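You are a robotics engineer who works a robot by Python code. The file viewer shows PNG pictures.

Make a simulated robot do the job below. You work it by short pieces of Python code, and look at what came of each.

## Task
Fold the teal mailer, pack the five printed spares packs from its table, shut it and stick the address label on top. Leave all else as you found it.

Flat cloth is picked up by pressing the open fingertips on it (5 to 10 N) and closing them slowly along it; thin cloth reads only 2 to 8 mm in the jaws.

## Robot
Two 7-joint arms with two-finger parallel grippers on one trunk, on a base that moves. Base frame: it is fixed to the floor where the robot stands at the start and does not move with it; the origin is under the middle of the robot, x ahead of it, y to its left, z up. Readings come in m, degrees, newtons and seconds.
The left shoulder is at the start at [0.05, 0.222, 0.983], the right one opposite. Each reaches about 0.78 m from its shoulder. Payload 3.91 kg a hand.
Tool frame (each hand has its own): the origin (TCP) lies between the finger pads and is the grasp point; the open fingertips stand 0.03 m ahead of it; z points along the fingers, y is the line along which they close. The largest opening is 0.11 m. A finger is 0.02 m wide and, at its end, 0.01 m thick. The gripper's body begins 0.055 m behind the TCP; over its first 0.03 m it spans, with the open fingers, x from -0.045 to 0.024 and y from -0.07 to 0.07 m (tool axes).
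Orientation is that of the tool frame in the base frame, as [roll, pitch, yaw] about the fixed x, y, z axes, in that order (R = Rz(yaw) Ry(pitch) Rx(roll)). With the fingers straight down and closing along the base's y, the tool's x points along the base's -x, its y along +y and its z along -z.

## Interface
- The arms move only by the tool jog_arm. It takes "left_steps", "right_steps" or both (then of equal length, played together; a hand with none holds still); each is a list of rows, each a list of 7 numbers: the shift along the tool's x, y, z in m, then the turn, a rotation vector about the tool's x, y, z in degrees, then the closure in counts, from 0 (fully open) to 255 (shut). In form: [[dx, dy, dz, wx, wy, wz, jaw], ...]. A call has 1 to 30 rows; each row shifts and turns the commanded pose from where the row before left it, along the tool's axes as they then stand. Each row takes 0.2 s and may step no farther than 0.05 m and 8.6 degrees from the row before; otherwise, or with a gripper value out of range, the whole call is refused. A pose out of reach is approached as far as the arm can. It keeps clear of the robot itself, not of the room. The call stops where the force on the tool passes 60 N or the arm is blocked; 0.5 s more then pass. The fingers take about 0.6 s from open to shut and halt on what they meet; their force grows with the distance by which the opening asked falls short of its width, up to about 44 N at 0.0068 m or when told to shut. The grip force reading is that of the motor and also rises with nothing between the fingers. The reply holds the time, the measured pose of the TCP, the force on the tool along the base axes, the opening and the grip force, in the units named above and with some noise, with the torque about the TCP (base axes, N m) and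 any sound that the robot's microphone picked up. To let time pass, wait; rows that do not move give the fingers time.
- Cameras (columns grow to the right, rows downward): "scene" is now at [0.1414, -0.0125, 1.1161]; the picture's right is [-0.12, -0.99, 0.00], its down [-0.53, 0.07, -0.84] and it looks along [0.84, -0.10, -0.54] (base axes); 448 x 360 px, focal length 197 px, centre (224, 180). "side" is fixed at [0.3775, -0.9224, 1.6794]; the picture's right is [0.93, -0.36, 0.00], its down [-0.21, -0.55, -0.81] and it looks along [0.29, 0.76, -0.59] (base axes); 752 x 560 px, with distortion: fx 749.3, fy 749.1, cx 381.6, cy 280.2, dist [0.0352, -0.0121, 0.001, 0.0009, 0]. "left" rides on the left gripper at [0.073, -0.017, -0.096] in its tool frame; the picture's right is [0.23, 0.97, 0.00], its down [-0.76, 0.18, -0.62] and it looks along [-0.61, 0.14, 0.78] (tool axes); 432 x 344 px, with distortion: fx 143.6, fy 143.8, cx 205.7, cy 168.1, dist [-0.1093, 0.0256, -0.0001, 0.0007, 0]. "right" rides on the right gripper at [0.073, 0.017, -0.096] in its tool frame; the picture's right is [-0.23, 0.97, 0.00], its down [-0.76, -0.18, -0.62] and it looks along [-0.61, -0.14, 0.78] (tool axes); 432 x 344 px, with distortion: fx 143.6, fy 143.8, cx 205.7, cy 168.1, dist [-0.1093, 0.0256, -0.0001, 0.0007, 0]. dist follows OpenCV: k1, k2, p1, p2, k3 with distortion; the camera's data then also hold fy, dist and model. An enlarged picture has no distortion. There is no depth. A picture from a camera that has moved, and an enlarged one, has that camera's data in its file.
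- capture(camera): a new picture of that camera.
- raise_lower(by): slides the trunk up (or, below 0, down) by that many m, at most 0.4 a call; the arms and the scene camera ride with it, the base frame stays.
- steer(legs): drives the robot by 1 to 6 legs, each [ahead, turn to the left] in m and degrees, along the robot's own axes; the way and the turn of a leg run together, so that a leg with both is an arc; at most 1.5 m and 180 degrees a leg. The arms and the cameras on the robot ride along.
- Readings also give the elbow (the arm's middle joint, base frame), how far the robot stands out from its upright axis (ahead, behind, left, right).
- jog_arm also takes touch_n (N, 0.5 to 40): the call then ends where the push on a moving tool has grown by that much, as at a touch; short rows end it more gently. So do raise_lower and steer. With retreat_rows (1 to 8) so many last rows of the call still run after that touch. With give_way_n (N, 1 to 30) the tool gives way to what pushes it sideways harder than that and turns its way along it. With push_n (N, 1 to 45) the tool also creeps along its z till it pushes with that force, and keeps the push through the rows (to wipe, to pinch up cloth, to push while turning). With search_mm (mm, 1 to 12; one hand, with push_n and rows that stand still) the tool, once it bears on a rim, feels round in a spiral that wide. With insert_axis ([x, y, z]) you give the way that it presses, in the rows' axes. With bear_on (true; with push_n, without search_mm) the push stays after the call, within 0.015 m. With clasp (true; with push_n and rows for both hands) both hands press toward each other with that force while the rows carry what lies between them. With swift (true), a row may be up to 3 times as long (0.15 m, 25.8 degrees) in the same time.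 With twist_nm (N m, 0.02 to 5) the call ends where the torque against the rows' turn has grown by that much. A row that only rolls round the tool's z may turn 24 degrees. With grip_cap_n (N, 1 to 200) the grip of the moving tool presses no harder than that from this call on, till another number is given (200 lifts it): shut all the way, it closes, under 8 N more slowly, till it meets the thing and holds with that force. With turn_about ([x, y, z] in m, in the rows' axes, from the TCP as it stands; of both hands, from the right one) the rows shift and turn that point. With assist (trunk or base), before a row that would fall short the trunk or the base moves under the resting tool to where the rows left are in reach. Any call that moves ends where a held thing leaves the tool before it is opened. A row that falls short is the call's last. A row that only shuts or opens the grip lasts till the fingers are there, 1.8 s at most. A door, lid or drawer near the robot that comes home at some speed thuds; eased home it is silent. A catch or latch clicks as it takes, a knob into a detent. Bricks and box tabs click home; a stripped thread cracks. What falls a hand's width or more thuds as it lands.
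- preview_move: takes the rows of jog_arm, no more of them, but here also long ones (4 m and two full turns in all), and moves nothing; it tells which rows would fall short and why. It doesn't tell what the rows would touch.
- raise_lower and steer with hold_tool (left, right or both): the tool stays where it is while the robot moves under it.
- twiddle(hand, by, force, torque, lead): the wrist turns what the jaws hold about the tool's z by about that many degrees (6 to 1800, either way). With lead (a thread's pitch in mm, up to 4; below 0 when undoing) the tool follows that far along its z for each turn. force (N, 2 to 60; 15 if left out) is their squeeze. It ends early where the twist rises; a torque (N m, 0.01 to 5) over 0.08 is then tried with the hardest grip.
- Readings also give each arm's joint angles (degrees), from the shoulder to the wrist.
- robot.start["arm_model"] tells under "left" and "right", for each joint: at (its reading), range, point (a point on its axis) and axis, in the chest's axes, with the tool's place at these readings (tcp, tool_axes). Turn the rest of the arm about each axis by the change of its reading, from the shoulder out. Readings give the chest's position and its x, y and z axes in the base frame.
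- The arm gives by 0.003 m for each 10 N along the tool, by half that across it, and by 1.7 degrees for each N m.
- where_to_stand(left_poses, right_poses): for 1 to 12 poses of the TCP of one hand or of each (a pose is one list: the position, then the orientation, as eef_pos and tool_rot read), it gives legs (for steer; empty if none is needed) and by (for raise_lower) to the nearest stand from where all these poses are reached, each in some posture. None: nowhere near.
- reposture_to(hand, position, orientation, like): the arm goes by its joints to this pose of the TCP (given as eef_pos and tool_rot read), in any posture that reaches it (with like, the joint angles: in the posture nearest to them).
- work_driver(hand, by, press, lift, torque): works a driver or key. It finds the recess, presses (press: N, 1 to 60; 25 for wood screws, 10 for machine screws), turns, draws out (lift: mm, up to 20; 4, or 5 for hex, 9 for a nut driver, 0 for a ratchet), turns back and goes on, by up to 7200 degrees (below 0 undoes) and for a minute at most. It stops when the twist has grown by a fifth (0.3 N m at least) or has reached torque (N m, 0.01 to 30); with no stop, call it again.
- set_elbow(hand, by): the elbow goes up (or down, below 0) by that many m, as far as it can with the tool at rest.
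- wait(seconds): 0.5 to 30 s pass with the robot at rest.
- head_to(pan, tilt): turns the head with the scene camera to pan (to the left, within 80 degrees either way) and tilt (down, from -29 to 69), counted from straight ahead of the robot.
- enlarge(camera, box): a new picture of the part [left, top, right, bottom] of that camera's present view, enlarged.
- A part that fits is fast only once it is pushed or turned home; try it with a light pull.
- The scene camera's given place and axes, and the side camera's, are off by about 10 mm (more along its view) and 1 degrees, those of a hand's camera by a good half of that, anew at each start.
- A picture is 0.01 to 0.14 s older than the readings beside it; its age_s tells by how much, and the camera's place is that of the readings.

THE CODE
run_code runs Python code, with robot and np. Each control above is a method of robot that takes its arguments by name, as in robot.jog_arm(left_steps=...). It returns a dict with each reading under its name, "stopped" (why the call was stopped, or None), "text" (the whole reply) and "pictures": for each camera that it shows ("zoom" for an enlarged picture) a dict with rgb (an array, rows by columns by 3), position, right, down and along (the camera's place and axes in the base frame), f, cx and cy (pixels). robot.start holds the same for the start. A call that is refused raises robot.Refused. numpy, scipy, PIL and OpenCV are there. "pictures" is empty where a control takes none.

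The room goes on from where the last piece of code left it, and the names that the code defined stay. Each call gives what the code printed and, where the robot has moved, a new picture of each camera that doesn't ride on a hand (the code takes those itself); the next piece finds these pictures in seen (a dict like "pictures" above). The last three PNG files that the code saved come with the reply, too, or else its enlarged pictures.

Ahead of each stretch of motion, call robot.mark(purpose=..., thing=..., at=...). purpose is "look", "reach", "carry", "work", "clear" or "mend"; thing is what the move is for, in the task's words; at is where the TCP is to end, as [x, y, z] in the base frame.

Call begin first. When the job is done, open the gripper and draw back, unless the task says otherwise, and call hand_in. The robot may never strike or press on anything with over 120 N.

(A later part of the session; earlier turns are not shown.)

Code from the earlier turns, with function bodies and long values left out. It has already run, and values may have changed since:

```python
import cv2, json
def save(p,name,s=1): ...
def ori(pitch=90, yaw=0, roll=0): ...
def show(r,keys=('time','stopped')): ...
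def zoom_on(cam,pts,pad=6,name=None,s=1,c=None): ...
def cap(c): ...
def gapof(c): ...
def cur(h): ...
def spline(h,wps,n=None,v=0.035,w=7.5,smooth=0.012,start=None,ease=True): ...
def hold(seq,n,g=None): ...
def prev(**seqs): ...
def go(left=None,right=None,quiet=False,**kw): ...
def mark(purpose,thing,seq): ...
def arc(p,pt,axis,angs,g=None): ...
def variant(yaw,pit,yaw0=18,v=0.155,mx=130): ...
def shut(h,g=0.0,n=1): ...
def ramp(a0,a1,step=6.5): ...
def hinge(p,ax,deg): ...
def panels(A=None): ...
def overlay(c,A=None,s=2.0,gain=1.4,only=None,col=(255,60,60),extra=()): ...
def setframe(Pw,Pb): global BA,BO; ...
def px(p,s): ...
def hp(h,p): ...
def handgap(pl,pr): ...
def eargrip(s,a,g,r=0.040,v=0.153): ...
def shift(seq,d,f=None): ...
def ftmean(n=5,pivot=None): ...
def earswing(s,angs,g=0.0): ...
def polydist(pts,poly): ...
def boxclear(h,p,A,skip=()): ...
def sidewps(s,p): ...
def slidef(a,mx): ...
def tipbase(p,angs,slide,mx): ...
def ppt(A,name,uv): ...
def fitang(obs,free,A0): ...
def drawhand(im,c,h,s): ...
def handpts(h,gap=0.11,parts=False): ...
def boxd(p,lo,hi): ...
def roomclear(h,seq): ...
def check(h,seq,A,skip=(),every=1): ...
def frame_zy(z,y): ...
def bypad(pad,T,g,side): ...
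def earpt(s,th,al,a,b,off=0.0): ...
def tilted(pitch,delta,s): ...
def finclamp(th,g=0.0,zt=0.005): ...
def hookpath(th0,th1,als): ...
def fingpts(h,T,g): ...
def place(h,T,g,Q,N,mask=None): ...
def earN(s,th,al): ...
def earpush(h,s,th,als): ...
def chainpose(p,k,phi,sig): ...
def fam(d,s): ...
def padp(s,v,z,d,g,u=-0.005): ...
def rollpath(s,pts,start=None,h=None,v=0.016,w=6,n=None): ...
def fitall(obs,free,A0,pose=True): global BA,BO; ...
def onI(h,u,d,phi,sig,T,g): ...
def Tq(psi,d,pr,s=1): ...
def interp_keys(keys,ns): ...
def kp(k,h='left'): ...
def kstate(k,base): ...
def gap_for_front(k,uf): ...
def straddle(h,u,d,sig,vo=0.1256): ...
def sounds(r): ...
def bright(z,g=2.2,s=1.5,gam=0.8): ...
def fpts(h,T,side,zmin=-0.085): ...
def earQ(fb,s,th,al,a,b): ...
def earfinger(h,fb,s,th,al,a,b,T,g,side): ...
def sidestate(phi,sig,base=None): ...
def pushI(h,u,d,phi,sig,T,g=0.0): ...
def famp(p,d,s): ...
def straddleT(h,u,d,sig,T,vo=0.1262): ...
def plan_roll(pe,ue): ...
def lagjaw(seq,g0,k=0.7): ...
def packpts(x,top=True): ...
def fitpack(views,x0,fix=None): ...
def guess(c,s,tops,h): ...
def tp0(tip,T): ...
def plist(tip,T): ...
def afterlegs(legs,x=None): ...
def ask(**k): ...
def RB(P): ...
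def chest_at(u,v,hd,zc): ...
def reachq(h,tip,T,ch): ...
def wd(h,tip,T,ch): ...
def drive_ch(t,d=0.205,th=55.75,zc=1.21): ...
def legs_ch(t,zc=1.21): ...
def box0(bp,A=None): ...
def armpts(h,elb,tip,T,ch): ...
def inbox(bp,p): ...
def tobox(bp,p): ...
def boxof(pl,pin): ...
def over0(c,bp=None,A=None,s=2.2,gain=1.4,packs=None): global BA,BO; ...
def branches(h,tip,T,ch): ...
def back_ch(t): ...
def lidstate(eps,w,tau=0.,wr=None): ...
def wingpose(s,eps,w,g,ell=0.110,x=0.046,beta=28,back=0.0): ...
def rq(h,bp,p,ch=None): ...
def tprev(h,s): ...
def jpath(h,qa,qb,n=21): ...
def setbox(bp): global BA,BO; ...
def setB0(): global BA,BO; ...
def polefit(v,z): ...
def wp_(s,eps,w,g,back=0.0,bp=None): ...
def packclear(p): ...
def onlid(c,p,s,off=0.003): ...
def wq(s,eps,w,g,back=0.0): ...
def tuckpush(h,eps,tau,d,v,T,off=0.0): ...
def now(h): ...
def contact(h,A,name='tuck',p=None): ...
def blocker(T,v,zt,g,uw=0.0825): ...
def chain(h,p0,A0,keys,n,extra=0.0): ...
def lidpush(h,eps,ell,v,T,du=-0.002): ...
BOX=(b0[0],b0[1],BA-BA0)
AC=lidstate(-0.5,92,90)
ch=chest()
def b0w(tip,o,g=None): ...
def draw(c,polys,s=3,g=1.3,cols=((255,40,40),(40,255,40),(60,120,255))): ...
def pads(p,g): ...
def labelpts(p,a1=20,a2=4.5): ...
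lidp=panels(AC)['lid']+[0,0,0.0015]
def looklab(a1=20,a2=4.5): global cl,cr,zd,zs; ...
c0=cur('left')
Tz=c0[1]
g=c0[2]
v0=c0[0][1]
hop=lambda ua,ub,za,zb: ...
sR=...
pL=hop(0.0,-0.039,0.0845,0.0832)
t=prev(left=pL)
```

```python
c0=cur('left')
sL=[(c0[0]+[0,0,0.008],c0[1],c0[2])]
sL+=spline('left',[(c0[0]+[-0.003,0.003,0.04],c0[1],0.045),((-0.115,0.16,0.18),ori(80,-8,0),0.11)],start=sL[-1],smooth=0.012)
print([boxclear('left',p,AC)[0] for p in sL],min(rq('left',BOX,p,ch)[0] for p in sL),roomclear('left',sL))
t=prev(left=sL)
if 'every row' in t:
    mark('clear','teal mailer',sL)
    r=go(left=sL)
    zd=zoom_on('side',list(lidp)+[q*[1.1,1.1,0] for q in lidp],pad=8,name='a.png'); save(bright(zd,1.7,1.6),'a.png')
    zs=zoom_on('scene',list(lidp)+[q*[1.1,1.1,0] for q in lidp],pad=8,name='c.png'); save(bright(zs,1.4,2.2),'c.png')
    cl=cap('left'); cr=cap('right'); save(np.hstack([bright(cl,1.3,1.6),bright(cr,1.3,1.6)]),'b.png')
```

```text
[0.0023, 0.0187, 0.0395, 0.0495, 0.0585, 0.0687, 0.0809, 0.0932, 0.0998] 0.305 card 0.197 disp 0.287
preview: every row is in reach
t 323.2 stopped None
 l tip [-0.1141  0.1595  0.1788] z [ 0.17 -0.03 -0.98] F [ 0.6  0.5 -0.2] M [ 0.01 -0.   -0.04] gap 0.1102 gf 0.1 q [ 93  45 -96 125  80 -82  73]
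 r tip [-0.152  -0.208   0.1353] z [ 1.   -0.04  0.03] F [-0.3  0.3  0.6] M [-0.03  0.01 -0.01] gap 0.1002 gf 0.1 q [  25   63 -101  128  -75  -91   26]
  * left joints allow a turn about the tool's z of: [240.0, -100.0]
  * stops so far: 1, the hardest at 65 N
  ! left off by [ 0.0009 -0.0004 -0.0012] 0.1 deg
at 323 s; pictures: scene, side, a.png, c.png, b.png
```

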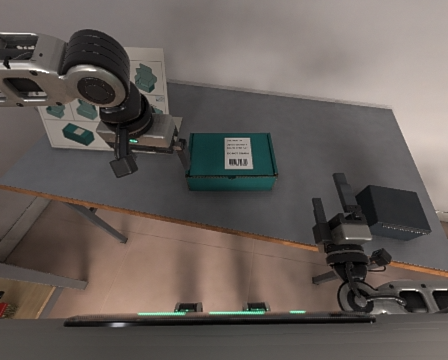

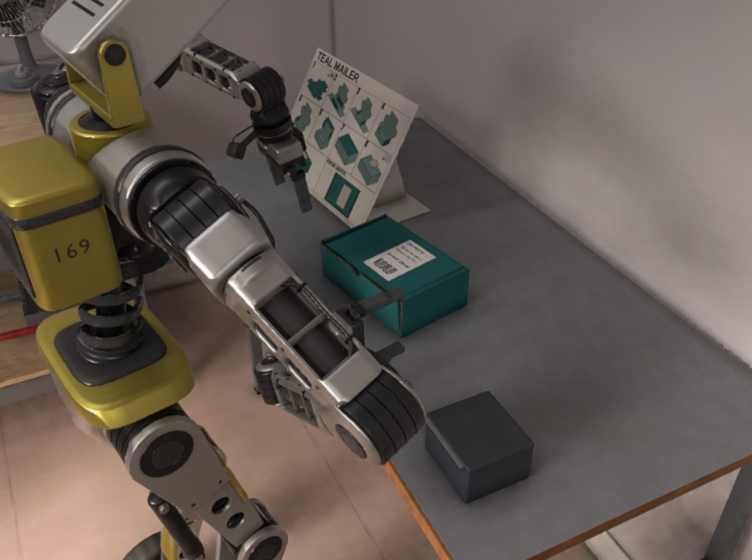

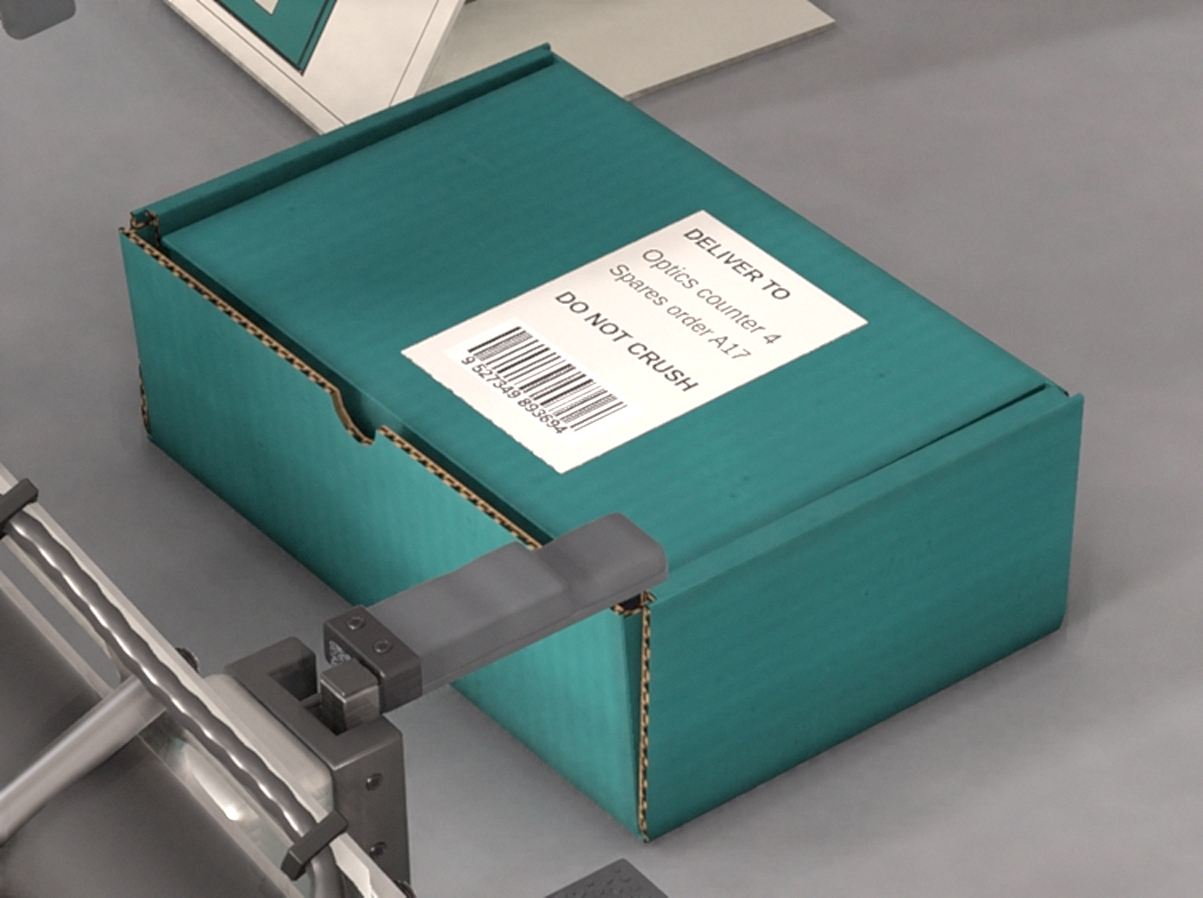

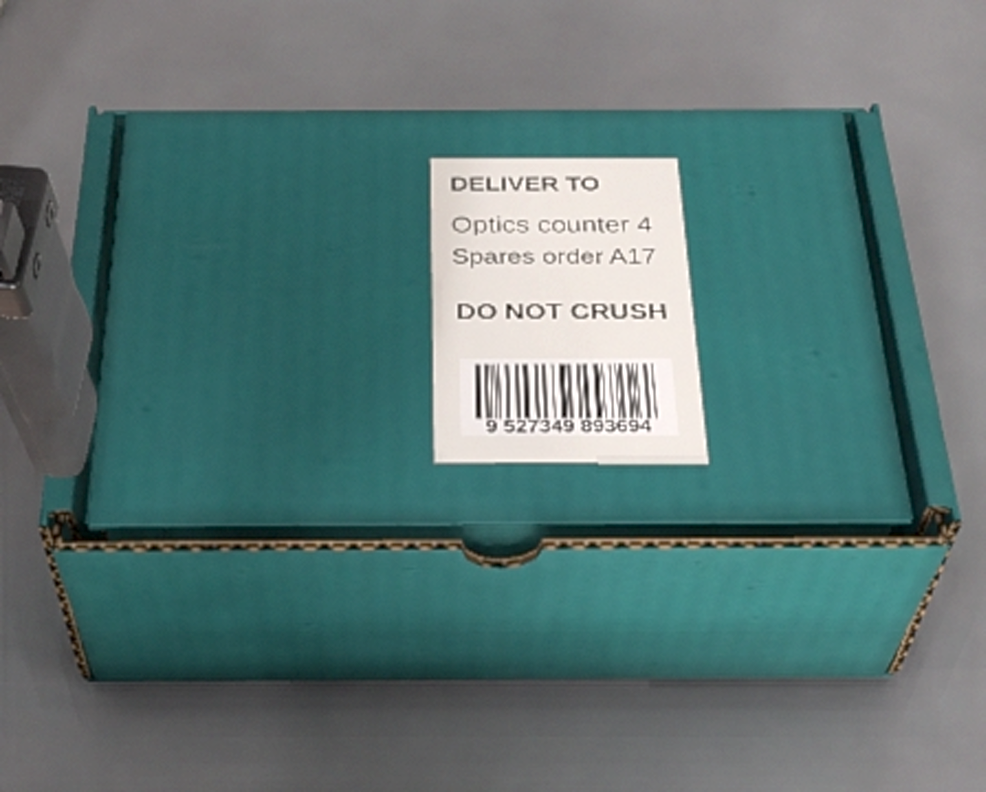

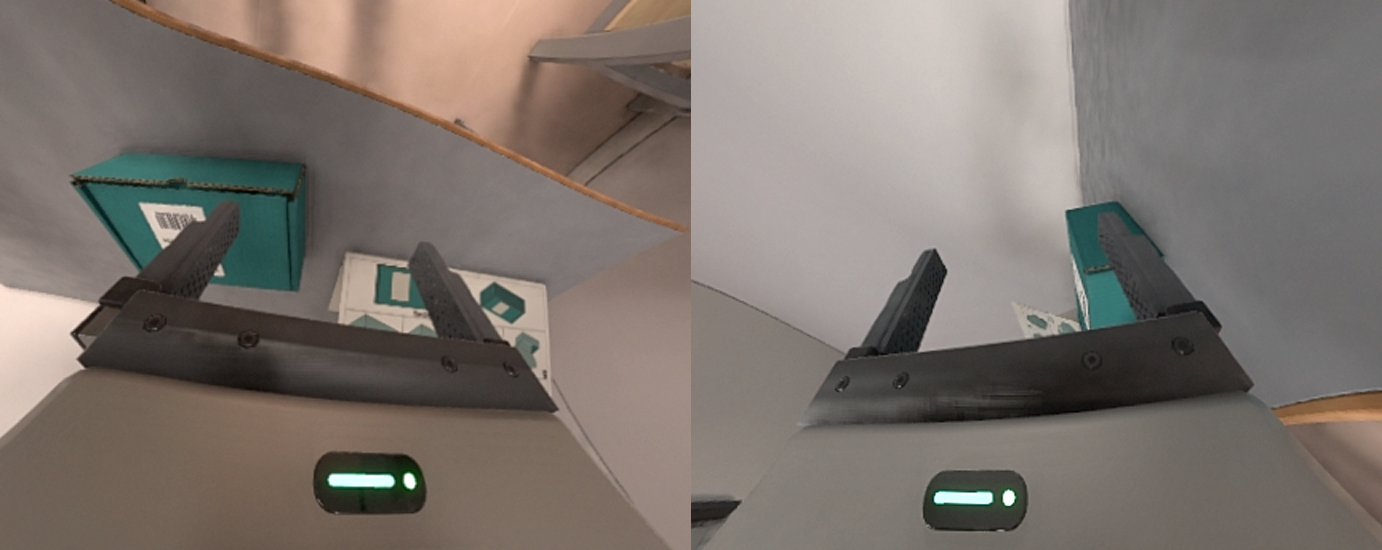

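```python
r=robot.wait(seconds=5); show(r)
zd2=zoom_on('side',list(lidp)+[q*[1.1,1.1,0] for q in lidp],pad=8,name='a.png')
a1=cv2.GaussianBlur(zd['rgb'].astype(np.float32),(0,0),1.5); a2=cv2.GaussianBlur(zd2['rgb'].astype(np.float32),(0,0),1.5)
if a1.shape==a2.shape:
    d=np.abs(a1-a2).mean(2); print('diff mean/99.9%',d.mean().round(2),np.percentile(d,99.9).round(1))
save(bright(zd2,1.7,1.4),'a.png')
s0=robot.start['pictures']['side']['rgb']; s1=cap('side')['rgb']
save(np.hstack([s0,s1]),'b.png')
sc=cap('scene'); save(bright(sc,1.3,2.2),'c.png')
```

```text
t 328.2 stopped None
 l tip [-0.1141  0.1595  0.1784] z [ 0.17 -0.02 -0.98] F [ 0.3 -0.2 -0.5] M [0.01 0.01 0.01] gap 0.1102 gf 0.1 q [ 93  45 -96 125  80 -82  73]
 r tip [-0.1522 -0.2079  0.1351] z [ 1.   -0.04  0.03] F [ 1.  -0.3 -0.3] M [-0.01  0.01 -0.03] gap 0.1002 gf 0.0 q [  25   63 -101  128  -75  -91   26]
  * left_mean force: [-0.08, -0.03, 0.04]
  * right_mean force: [-0.04, 0.1, -0.12]
  * stops so far: 1, the hardest at 65 N
diff mean/99.9% 0.54 18.6
at 328 s; pictures: scene, side, a.png, b.png, c.png
```

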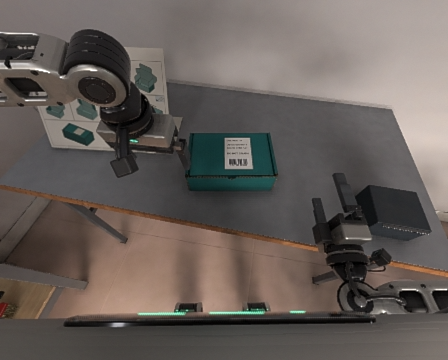

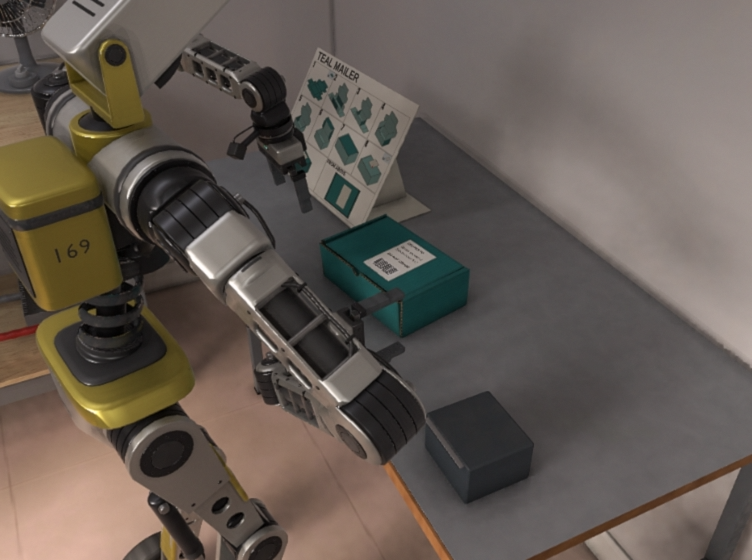

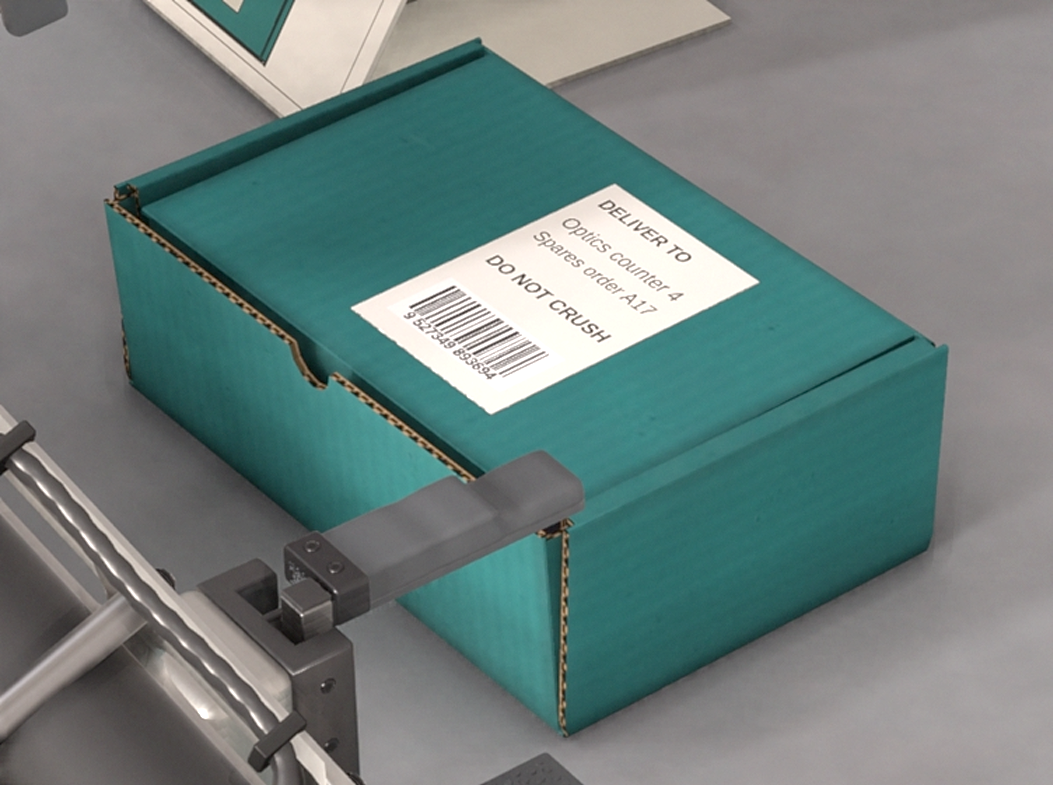

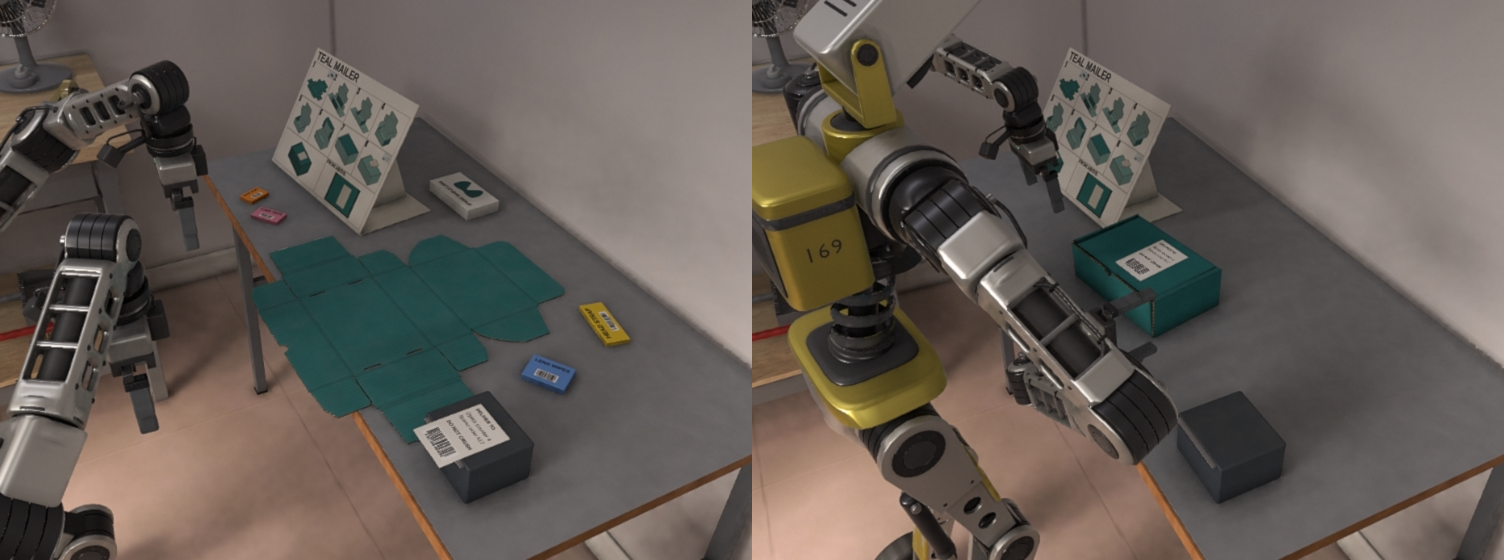

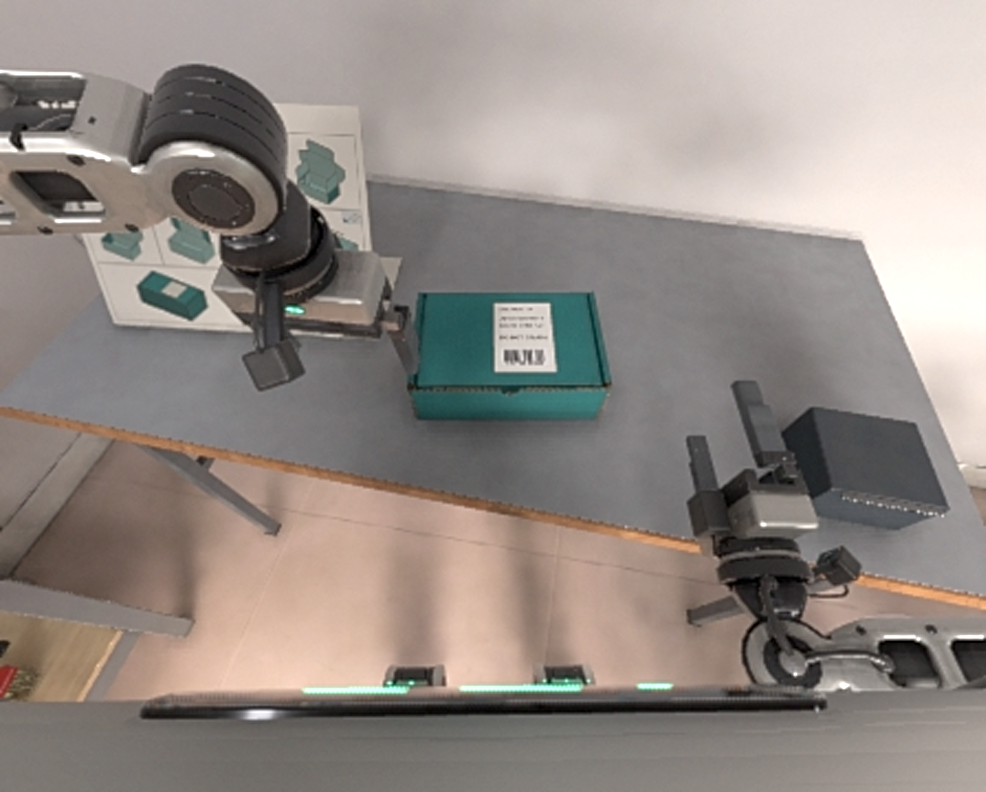

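Request:
hand_in()

```text
Handed in.
```

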